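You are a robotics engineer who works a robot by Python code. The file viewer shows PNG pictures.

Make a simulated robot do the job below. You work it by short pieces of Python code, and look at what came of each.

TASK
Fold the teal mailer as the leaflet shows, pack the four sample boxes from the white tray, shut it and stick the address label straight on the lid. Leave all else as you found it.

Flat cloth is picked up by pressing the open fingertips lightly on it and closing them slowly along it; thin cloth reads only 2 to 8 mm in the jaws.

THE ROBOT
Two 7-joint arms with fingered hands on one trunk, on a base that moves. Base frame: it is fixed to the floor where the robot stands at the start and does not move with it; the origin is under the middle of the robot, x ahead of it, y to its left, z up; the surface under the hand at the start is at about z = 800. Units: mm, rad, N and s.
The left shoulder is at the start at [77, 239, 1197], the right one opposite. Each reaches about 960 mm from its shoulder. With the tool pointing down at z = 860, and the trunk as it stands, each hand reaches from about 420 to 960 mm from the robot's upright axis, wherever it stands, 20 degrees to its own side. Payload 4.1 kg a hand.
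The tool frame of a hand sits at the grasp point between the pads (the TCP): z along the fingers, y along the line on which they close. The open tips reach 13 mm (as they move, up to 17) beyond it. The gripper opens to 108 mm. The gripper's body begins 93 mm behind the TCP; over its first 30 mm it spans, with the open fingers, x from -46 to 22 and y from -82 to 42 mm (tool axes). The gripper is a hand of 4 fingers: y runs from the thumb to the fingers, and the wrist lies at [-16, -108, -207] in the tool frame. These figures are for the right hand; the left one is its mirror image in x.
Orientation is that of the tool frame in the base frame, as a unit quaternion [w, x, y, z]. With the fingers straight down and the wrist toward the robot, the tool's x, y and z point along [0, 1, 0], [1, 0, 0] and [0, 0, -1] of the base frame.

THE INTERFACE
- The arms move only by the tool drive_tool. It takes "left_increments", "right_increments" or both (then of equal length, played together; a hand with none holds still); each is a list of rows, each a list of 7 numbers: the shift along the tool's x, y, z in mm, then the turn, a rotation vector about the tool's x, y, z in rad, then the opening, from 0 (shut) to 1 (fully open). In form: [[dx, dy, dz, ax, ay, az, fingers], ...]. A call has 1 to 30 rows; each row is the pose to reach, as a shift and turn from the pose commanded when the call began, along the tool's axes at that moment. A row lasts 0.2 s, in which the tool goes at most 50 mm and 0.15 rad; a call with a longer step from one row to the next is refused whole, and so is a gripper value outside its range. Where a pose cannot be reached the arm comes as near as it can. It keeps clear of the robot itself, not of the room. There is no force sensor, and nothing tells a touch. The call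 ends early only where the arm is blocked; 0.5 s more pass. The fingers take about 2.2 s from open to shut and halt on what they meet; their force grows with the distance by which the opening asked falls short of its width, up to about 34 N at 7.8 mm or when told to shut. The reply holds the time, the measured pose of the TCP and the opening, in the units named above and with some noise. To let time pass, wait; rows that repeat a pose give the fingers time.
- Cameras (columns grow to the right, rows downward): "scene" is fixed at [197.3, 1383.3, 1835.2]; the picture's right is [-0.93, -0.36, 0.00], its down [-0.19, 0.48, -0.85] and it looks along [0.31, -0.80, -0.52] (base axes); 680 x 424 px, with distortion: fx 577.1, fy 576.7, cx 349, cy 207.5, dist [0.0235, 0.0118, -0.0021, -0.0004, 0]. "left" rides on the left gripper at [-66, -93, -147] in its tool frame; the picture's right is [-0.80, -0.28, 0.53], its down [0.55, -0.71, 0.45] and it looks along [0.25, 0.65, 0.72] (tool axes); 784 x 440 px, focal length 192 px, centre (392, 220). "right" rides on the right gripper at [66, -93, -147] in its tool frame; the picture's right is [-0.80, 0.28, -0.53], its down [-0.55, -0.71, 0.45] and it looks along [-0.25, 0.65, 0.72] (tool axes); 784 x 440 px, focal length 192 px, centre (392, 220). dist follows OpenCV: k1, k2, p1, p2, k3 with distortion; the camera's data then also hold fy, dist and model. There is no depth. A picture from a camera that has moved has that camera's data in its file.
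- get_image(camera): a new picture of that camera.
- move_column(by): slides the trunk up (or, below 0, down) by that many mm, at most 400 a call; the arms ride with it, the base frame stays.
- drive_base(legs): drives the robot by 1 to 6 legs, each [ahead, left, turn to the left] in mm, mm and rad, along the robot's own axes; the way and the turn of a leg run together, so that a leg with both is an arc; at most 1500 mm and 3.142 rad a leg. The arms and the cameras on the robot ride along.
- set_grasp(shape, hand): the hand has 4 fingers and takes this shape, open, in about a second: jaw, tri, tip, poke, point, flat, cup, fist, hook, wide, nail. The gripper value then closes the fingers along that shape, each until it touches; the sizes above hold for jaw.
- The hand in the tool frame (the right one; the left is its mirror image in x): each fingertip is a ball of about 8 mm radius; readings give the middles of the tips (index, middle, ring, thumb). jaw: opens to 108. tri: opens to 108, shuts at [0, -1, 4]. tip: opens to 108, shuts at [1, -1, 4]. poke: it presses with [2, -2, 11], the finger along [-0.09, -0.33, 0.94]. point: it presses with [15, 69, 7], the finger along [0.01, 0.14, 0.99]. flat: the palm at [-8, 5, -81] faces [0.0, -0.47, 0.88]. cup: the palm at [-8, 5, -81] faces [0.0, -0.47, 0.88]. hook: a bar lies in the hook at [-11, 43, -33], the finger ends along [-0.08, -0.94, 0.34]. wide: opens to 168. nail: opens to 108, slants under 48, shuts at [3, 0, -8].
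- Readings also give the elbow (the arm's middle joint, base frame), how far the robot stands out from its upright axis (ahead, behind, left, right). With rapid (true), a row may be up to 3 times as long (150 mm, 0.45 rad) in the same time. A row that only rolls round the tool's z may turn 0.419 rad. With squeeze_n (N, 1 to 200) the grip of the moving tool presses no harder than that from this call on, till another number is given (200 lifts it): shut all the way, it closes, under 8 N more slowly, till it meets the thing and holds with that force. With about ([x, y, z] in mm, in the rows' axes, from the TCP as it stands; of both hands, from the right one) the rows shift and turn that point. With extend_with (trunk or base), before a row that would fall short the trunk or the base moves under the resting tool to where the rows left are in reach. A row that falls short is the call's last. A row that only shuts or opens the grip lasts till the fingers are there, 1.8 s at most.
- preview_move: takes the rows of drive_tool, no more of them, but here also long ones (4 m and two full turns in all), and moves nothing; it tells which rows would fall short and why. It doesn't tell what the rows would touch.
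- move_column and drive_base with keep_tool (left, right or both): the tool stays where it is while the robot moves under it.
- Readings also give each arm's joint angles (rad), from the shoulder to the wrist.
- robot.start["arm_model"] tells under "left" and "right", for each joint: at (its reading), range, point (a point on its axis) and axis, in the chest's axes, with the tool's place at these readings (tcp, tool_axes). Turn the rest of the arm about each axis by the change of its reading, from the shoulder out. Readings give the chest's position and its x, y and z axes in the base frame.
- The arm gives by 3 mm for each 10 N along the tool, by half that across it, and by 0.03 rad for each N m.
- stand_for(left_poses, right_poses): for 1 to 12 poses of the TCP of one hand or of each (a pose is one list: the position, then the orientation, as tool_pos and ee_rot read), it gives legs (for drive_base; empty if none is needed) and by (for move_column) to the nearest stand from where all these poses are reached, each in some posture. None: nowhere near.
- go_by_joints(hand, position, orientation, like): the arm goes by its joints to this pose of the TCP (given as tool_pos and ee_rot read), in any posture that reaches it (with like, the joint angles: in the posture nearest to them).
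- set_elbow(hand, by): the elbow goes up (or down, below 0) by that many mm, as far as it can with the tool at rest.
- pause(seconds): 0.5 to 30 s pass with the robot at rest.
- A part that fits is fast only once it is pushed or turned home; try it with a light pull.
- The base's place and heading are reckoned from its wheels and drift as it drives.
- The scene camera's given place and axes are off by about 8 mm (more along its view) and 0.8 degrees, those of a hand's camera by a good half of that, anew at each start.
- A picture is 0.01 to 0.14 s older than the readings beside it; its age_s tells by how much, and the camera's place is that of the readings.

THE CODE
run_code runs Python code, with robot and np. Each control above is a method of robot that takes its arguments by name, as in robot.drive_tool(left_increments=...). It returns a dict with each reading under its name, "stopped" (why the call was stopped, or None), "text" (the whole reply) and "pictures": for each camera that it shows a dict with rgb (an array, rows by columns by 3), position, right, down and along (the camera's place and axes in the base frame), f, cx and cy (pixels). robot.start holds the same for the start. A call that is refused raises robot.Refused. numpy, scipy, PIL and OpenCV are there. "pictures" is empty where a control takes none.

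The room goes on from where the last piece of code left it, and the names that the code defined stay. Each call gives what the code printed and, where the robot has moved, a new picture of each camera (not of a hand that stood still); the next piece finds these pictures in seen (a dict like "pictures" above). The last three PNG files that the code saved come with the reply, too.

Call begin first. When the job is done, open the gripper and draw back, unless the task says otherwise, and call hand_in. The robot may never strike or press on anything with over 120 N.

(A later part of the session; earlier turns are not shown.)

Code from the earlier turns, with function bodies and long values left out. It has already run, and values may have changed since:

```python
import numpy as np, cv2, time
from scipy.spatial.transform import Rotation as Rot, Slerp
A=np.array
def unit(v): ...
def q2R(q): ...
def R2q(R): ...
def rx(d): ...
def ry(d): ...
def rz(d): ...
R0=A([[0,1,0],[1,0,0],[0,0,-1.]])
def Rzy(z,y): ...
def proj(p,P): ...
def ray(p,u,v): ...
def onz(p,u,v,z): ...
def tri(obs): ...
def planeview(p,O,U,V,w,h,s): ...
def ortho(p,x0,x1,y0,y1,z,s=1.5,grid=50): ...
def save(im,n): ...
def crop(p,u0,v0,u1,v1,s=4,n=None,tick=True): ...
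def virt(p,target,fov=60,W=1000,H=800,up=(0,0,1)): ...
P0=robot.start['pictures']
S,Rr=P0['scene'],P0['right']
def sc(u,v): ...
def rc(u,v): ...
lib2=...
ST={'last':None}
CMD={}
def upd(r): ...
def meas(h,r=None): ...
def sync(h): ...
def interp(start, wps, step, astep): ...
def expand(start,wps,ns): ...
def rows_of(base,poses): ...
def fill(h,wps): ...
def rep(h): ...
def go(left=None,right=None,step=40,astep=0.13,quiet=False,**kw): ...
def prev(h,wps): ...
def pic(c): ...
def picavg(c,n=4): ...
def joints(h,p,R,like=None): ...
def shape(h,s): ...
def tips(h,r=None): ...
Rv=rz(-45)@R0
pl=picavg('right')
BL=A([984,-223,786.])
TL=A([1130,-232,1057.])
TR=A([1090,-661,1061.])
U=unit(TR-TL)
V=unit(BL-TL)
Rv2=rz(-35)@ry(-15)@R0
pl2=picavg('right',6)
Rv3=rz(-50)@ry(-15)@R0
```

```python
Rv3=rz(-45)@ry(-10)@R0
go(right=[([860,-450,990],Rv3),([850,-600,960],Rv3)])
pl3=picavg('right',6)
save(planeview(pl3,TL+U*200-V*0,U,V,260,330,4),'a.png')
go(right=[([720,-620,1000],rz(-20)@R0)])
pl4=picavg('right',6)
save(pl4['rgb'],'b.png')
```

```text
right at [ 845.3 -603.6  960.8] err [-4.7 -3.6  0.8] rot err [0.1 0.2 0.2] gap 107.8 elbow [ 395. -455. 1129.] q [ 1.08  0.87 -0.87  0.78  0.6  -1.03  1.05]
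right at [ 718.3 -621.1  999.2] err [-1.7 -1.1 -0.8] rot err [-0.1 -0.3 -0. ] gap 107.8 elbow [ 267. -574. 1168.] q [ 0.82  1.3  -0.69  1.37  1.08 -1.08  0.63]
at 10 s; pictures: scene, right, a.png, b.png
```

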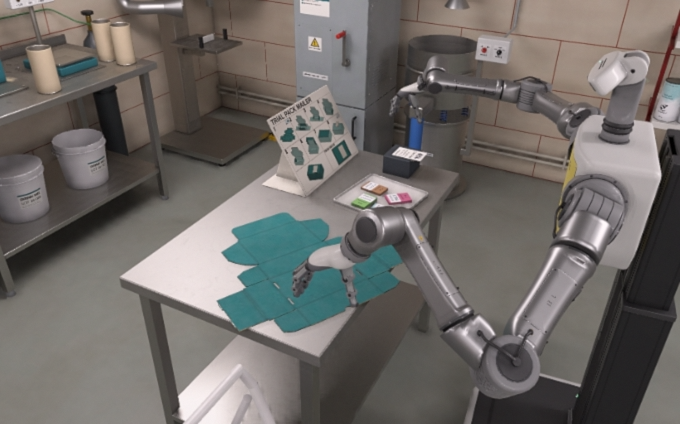

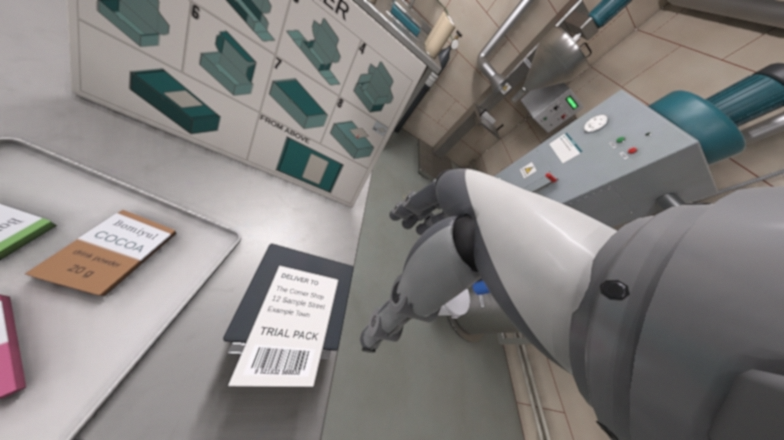

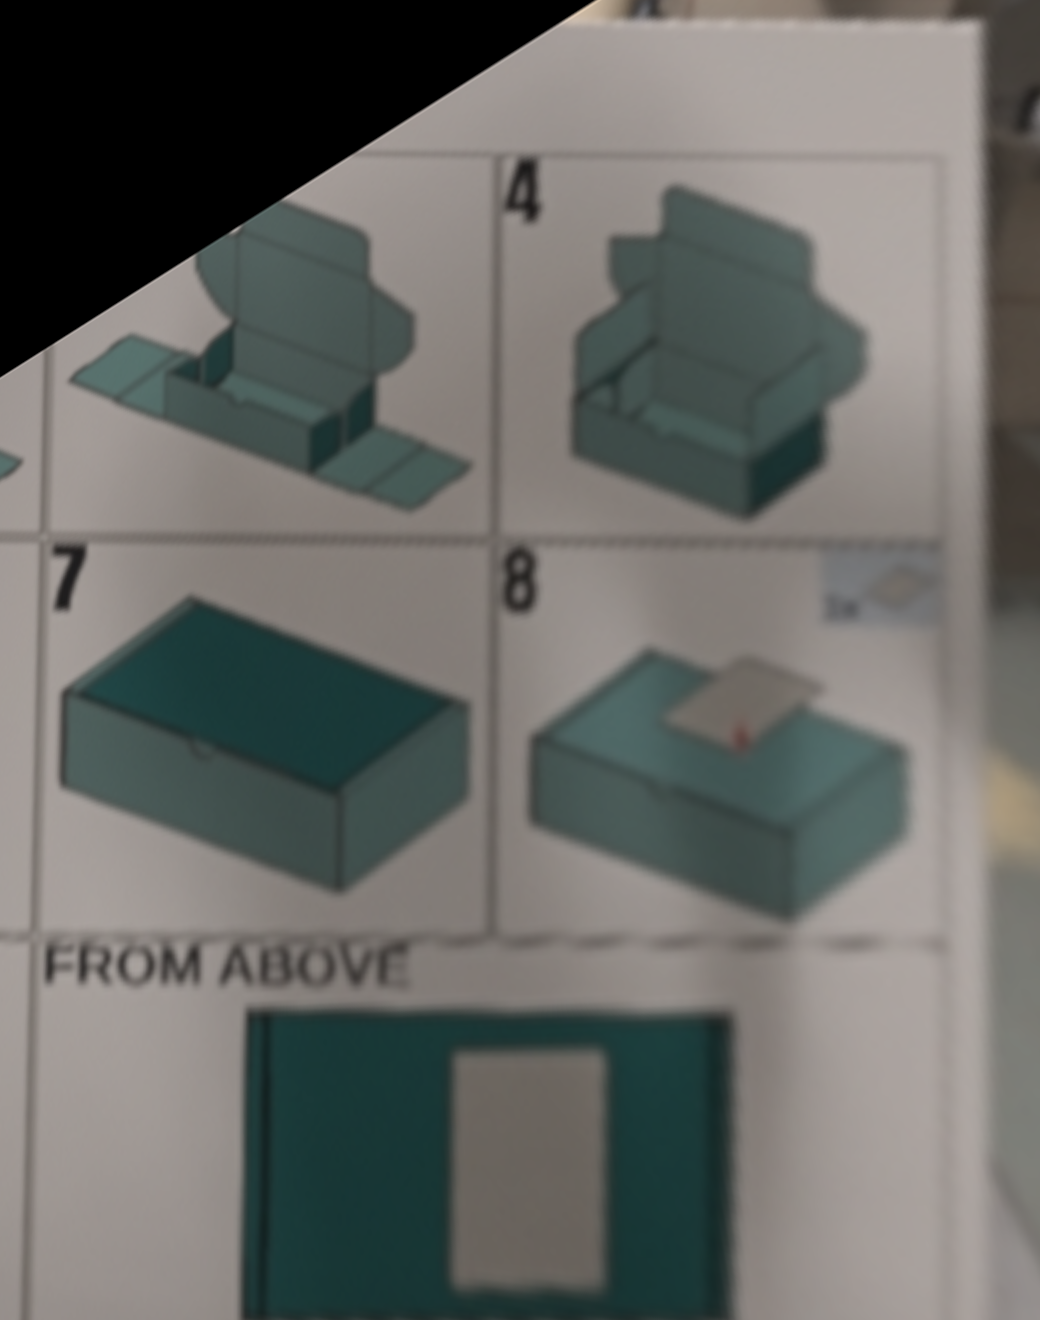

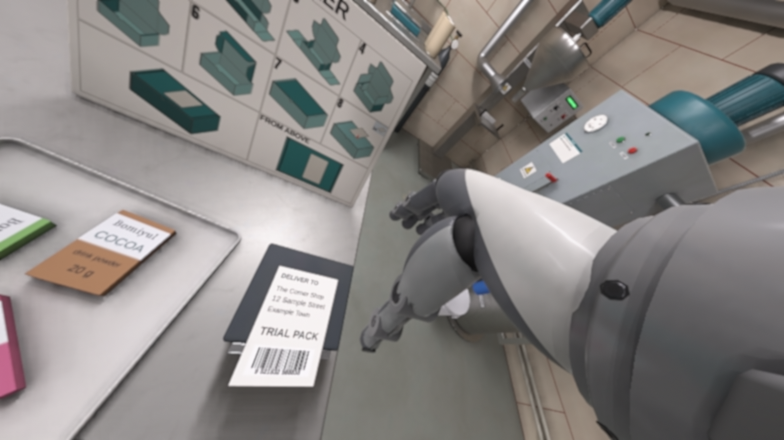

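```python
V_={'R':[], 'L':[]}
def snap(h):
    p=picavg(h,3); p['tool']=meas(h); p['q']=ST['last'][h+'_joint angles']; return p
Rd=ry(15)@R0
go(right=[([650,-300,1050],R0)]); V_['R'].append(snap('right'))
go(right=[([720,-130,1000],R0)]); V_['R'].append(snap('right'))
go(right=[([620,-100,950],R0)],left=[([700,480,1000],R0)]); V_['R'].append(snap('right')); V_['L'].append(snap('left'))
go(right=[([600,-350,1080],R0)],left=[([800,380,950],R0)]);  V_['L'].append(snap('left'))
go(left=[([600,330,950],R0)]);  V_['L'].append(snap('left'))
go(left=[([600,560,1080],R0)]);  V_['L'].append(snap('left')); V_['R'].append(snap('right'))
Sc=picavg('scene',6)
save(np.vstack([np.hstack([V_['R'][i]['rgb'],V_['L'][i]['rgb']]) for i in range(4)]),'a.png')
```

```text
right at [ 645.2 -298.4 1048.6] err [-4.8  1.6 -1.4] rot err [ 0. -0. -0.] gap 107.8 elbow [ 302. -550. 1162.] q [ 0.91  1.2  -0.72  2.13  0.97 -1.44  1.05]
right at [ 716.4 -130.9  999.8] err [-3.6 -0.9 -0.2] rot err [ 0.1  0.1 -0.1] gap 107.8 elbow [ 412. -418. 1122.] q [ 1.1   0.76 -0.96  1.85  0.74 -1.51  1.18]
left at [ 702.4  480.7 1002.4] err [2.4 0.7 2.4] rot err [0.1 0.1 0. ] gap 107.7 elbow [ 288.  531. 1057.] q [ 0.63  0.97 -0.18  1.68  0.89 -1.46  0.37]
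right at [ 618.2 -101.2  948.9] err [-1.8 -1.2 -1.1] rot err [ 0.   0.2 -0.1] gap 107.8 elbow [ 394. -428. 1072.] q [ 0.98  0.75 -1.03  2.14  0.61 -1.65  1.39]
left at [796.7 379.1 950.7] err [-3.3 -0.9  0.7] rot err [0.1 0.1 0. ] gap 107.7 elbow [ 367.  443. 1047.] q [ 0.83  0.73 -0.4   1.38  0.7  -1.34  0.41]
right at [ 595.  -352.4 1077.5] err [-5.  -2.4 -2.5] rot err [0.1 0.1 0. ] gap 107.8 elbow [ 237. -592. 1199.] q [ 0.8   1.41 -0.58  2.25  1.11 -1.37  1.02]
left at [599.3 328.1 949.1] err [-0.7 -1.9 -0.9] rot err [0. 0. 0.] gap 107.7 elbow [246. 499. 975.] q [ 0.42  0.82 -0.27  2.2   0.62 -1.64  0.73]
left at [ 600.2  561.8 1084.4] err [0.2 1.8 4.4] rot err [0.1 0.1 0. ] gap 107.7 elbow [ 209.  582. 1090.] q [ 0.44  1.16  0.16  1.83  1.11 -1.6   0.29]
at 23 s; pictures: scene, right, left, a.png
```

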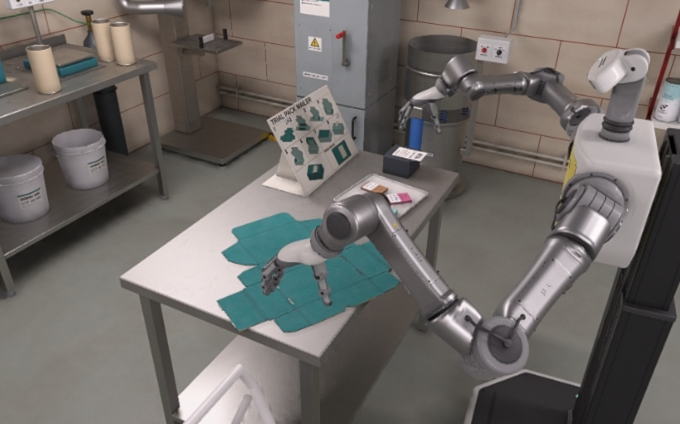

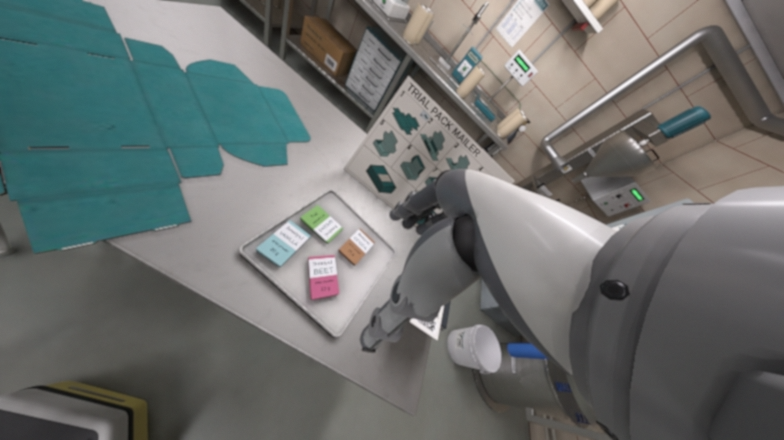

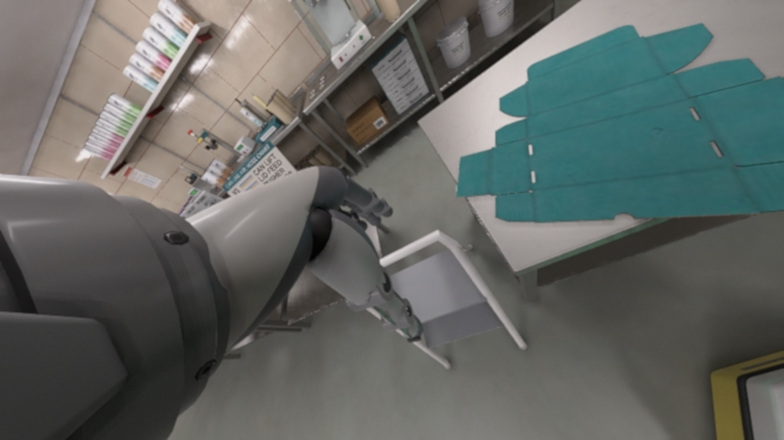

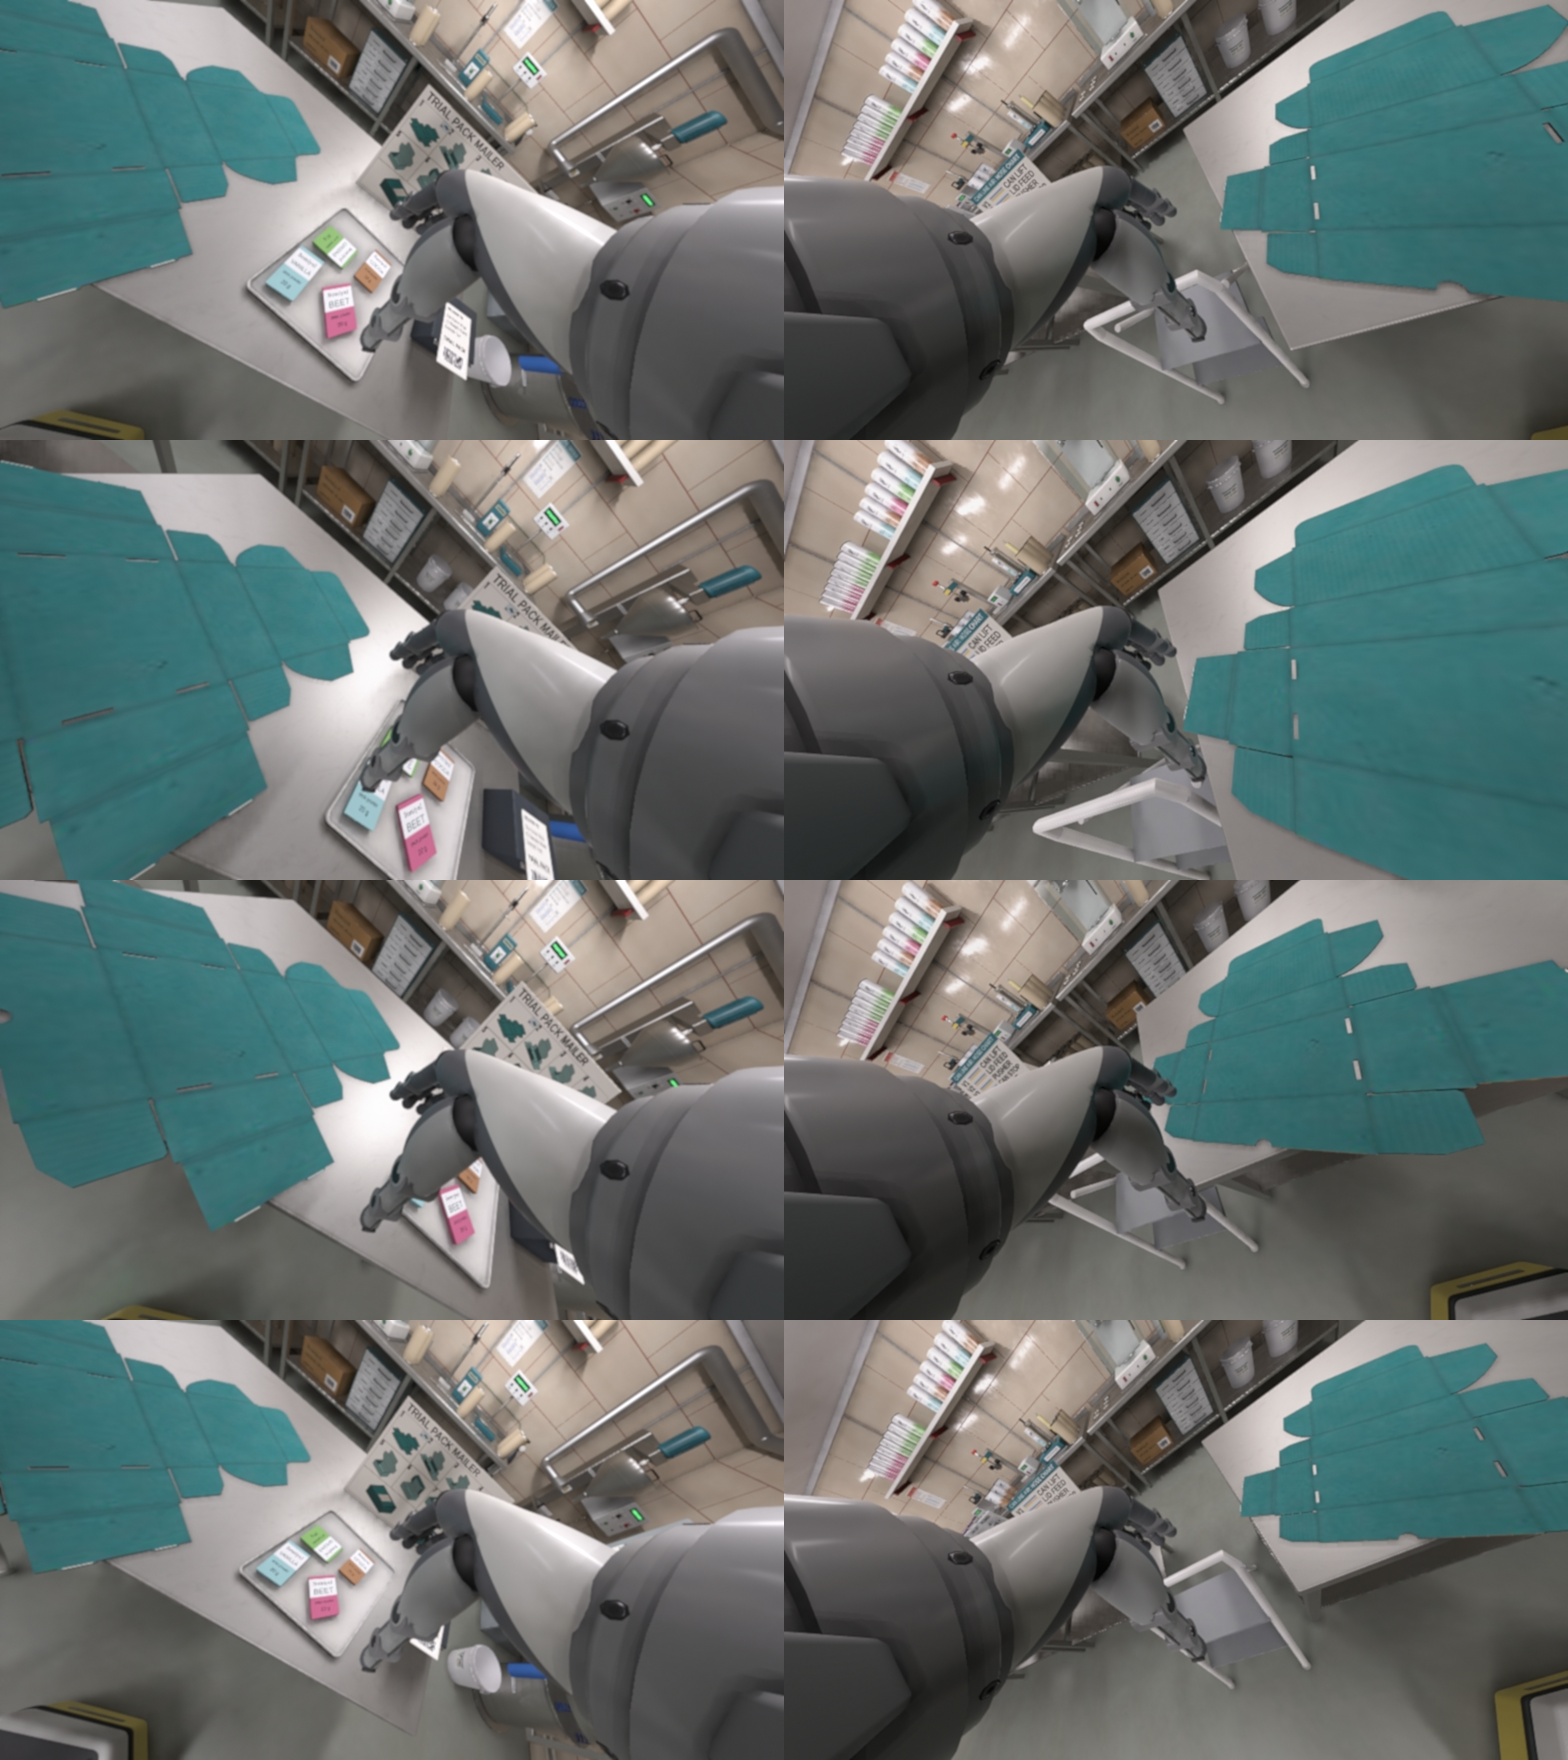

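```python
save(ortho(V_['R'][1],470,1130,-150,480,800,2),'a.png')
save(ortho(V_['L'][2],470,1130,-150,480,800,2),'b.png')
save(ortho(V_['R'][2],470,1130,-150,480,800,2),'c.png')
for k in 'RL':
    for p in V_[k]:
        t,R=p['tool']; print(k,R.T@(p['position']-t), p['age_s'])
```

```text
R [  65.   -93.9 -147.2] 0.053
R [  65.48  -94.2  -147.47] 0.038
R [  67.47  -93.91 -147.04] 0.024
R [  66.18  -92.9  -147.18] 0.031
L [ -65.59  -93.81 -148.36] 0.052
L [ -65.89  -91.81 -146.56] 0.054
L [ -66.   -92.9 -147.2] 0.04
L [ -66.39  -93.51 -146.46] 0.026
at 23 s; pictures: a.png, b.png, c.png
```

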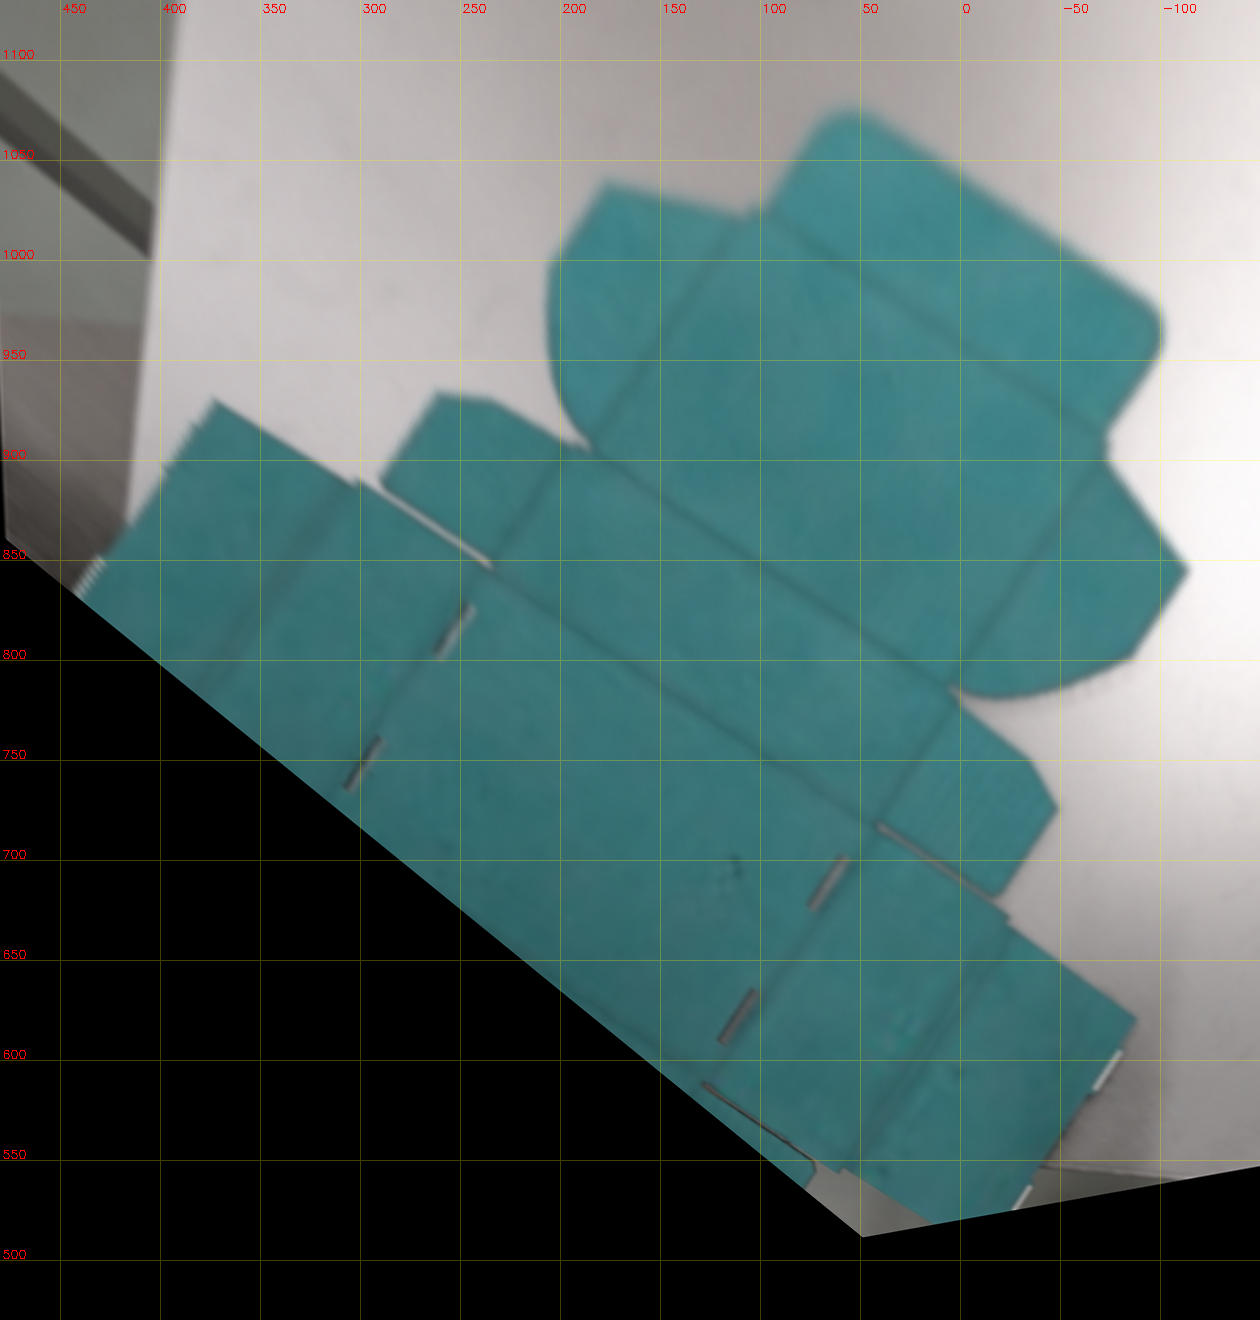

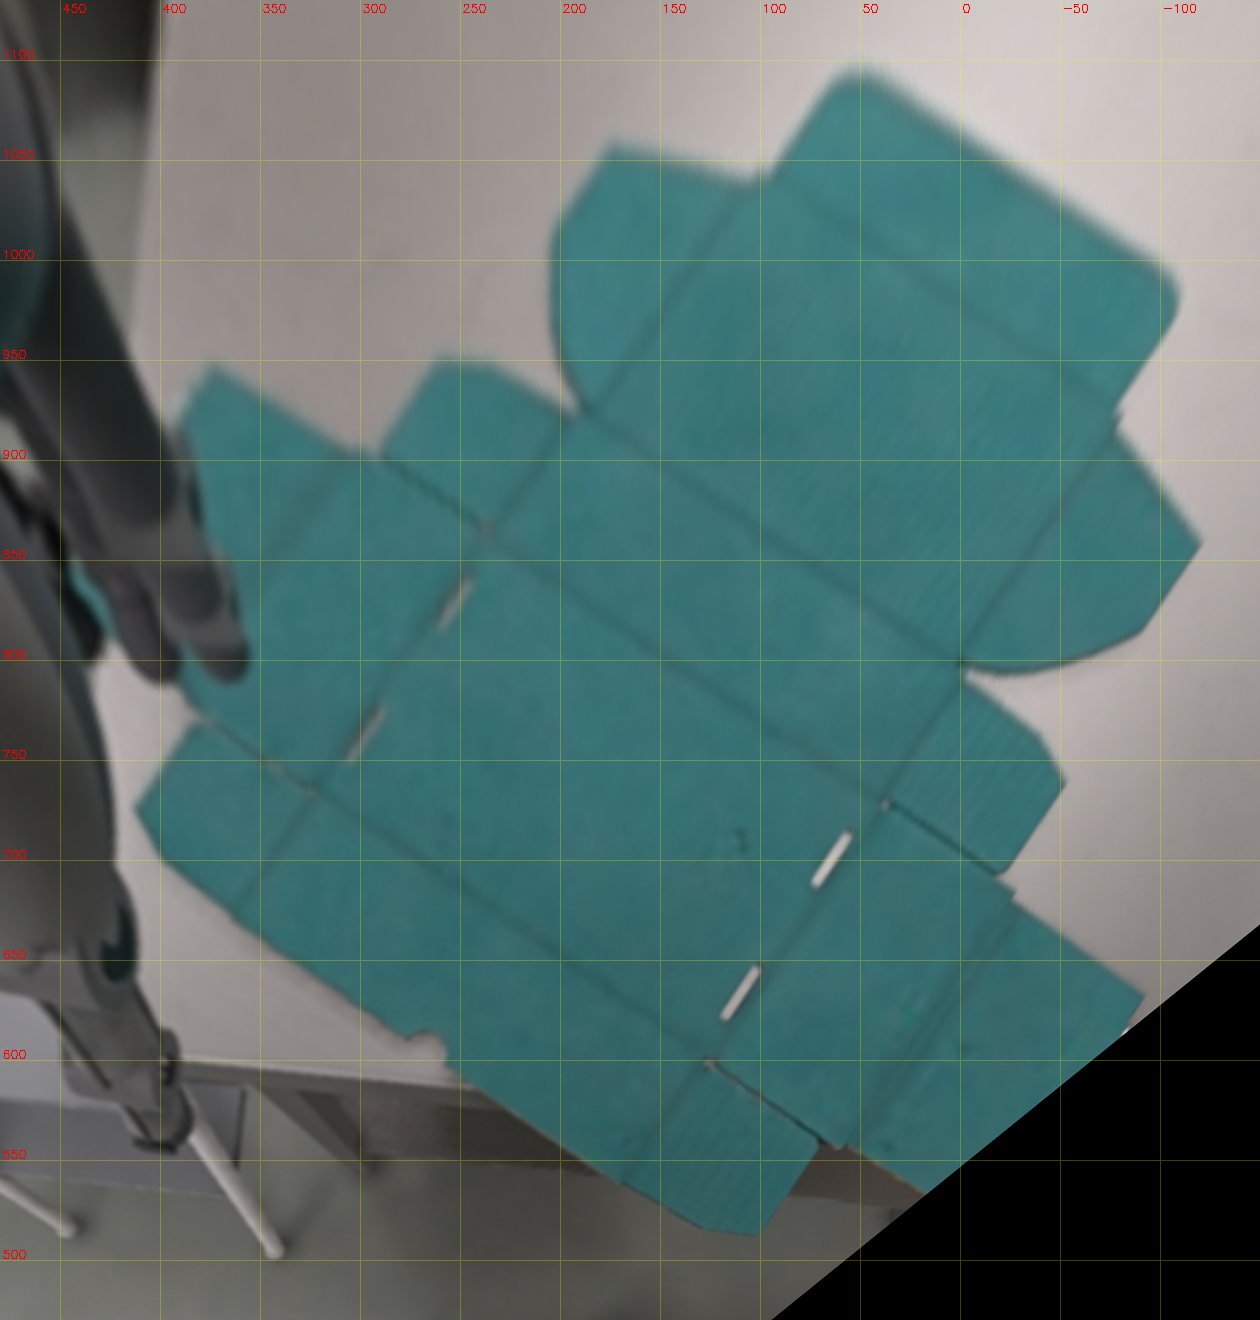

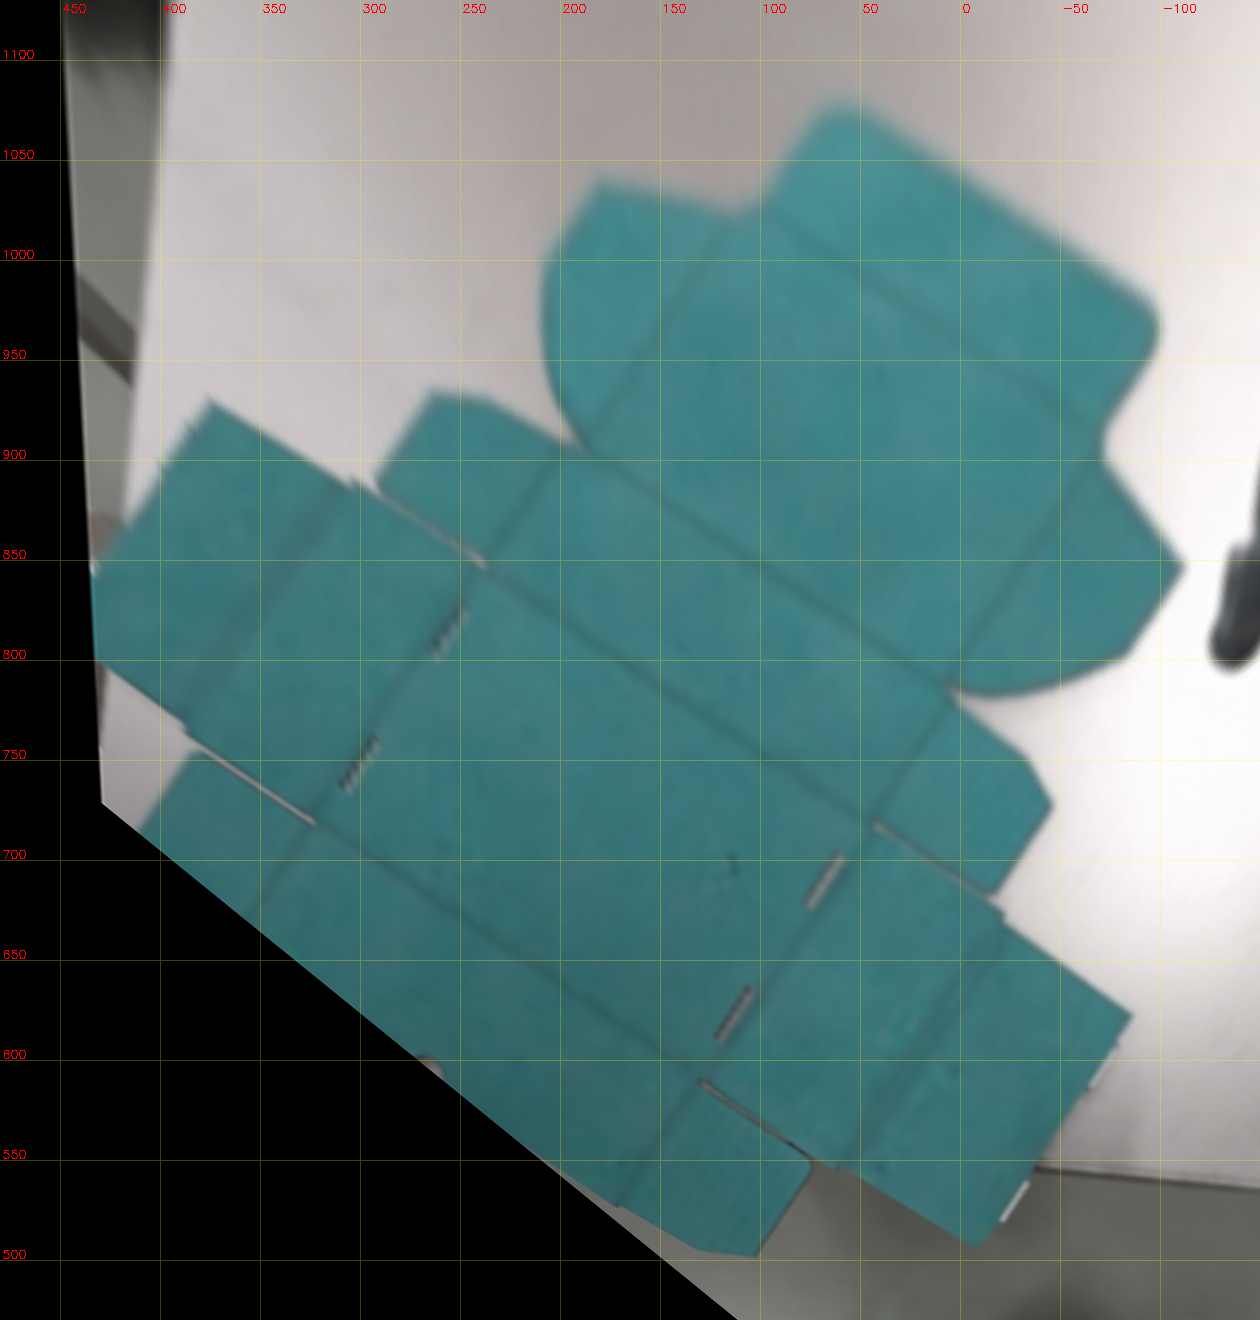

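```python
go(right=[([680,-150,1030],rz(35)@R0)]); V_['R'].append(snap('right'))
go(right=[([700,50,1020],rz(60)@R0)]); V_['R'].append(snap('right'))
go(right=[([640,-50,1020],rz(-30)@ry(15)@R0)]); V_['R'].append(snap('right'))
go(right=[([600,-350,1080],R0)])
go(left=[([680,420,1030],rz(-45)@R0)]); V_['L'].append(snap('left'))
go(left=[([680,280,1030],rz(-75)@R0)]); V_['L'].append(snap('left'))
go(left=[([680,330,1020],rz(25)@ry(15)@R0)]); V_['L'].append(snap('left'))
go(left=[([480,600,1080],R0)])
Sc=picavg('scene',6)
save(np.vstack([np.hstack([V_['R'][i]['rgb'],V_['L'][i]['rgb']]) for i in range(4,7)]),'a.png')
def bortho(p,O,ang,z,u0=-300,u1=300,v0=-180,v1=400,s=2,grid=20):
    Rb=rz(ang); v=Rb[:,0]; u=-Rb[:,1]
    im=planeview(p,A([O[0],O[1],z])+u*u0+v*v1,u,-v,u1-u0,v1-v0,s).copy(); ov=im.copy()
    if grid:
        for a in range(u0,u1,grid):
            c=int((a-u0)*s); cv2.line(ov,(c,0),(c,9999),(255,255,0),1)
        for a in range(v0,v1,grid):
            c=int((v1-a)*s); cv2.line(ov,(0,c),(9999,c),(255,255,0),1)
        im=cv2.addWeighted(ov,.15,im,.85,0)
        for a in range(u0,u1,grid): cv2.putText(im,str(a),(int((a-u0)*s),12),0,.35,(255,0,0),1)
        for a in range(v0,v1,grid): cv2.putText(im,str(a),(0,int((v1-a)*s)),0,.35,(255,0,0),1)
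    return im
save(bortho(V_['R'][2],[718.3,182.9],-33.3,800,s=2.5),'b.png')
```

```text
right at [ 678.9 -149.6 1033. ] err [-1.1  0.4  3. ] rot err [-0.3 -0.3 -0. ] gap 107.8 elbow [ 380. -475. 1140.] q [ 1.06  0.93 -0.82  1.96  1.12 -1.27  0.55]
right at [ 698.6   49.2 1021.5] err [-1.4 -0.8  1.5] rot err [-0.1  0.3 -0. ] gap 107.8 elbow [ 453. -321. 1142.] q [ 1.26  0.53 -0.92  1.6   1.24 -1.21  0.19]
right at [ 637.9  -49.9 1020.8] err [-2.1  0.1  0.8] rot err [ 0. -0.  0.] gap 107.8 elbow [ 452. -354. 1189.] q [ 1.37  0.66 -1.12  1.88  1.16 -1.84  1.92]
right at [ 597.1 -348.4 1081.8] err [-2.9  1.6  1.8] rot err [0.1 0.2 0. ] gap 107.8 elbow [ 226. -588. 1264.] q [ 1.08  1.55 -0.96  2.25  1.15 -1.19  1.09]
left at [ 679.3  419.8 1031.1] err [-0.7 -0.2  1.1] rot err [-0.2 -0.1 -0.1] gap 107.7 elbow [ 309.  523. 1078.] q [ 0.72  0.97 -0.11  1.61  1.37 -1.57 -0.35]
left at [ 679.8  279.2 1030.7] err [-0.2 -0.8  0.7] rot err [ 0.  -0.1  0.1] gap 107.7 elbow [ 369.  469. 1080.] q [ 0.88  0.81 -0.25  1.6   1.52 -1.69 -0.59]
left at [ 679.3  330.1 1020.9] err [-0.7  0.1  0.9] rot err [0.1 0.2 0.2] gap 107.7 elbow [ 357.  494. 1115.] q [ 0.94  0.95 -0.6   1.79  0.98 -1.82  1.19]
left at [ 477.4  598.5 1081.2] err [-2.6 -1.5  1.2] rot err [-0.  -0.3 -0.2] gap 107.7 elbow [  50.  618. 1152.] q [-0.26  1.42  0.61  2.04  1.4  -1.33  0.31]
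at 43 s; pictures: scene, right, left, a.png, b.png
```

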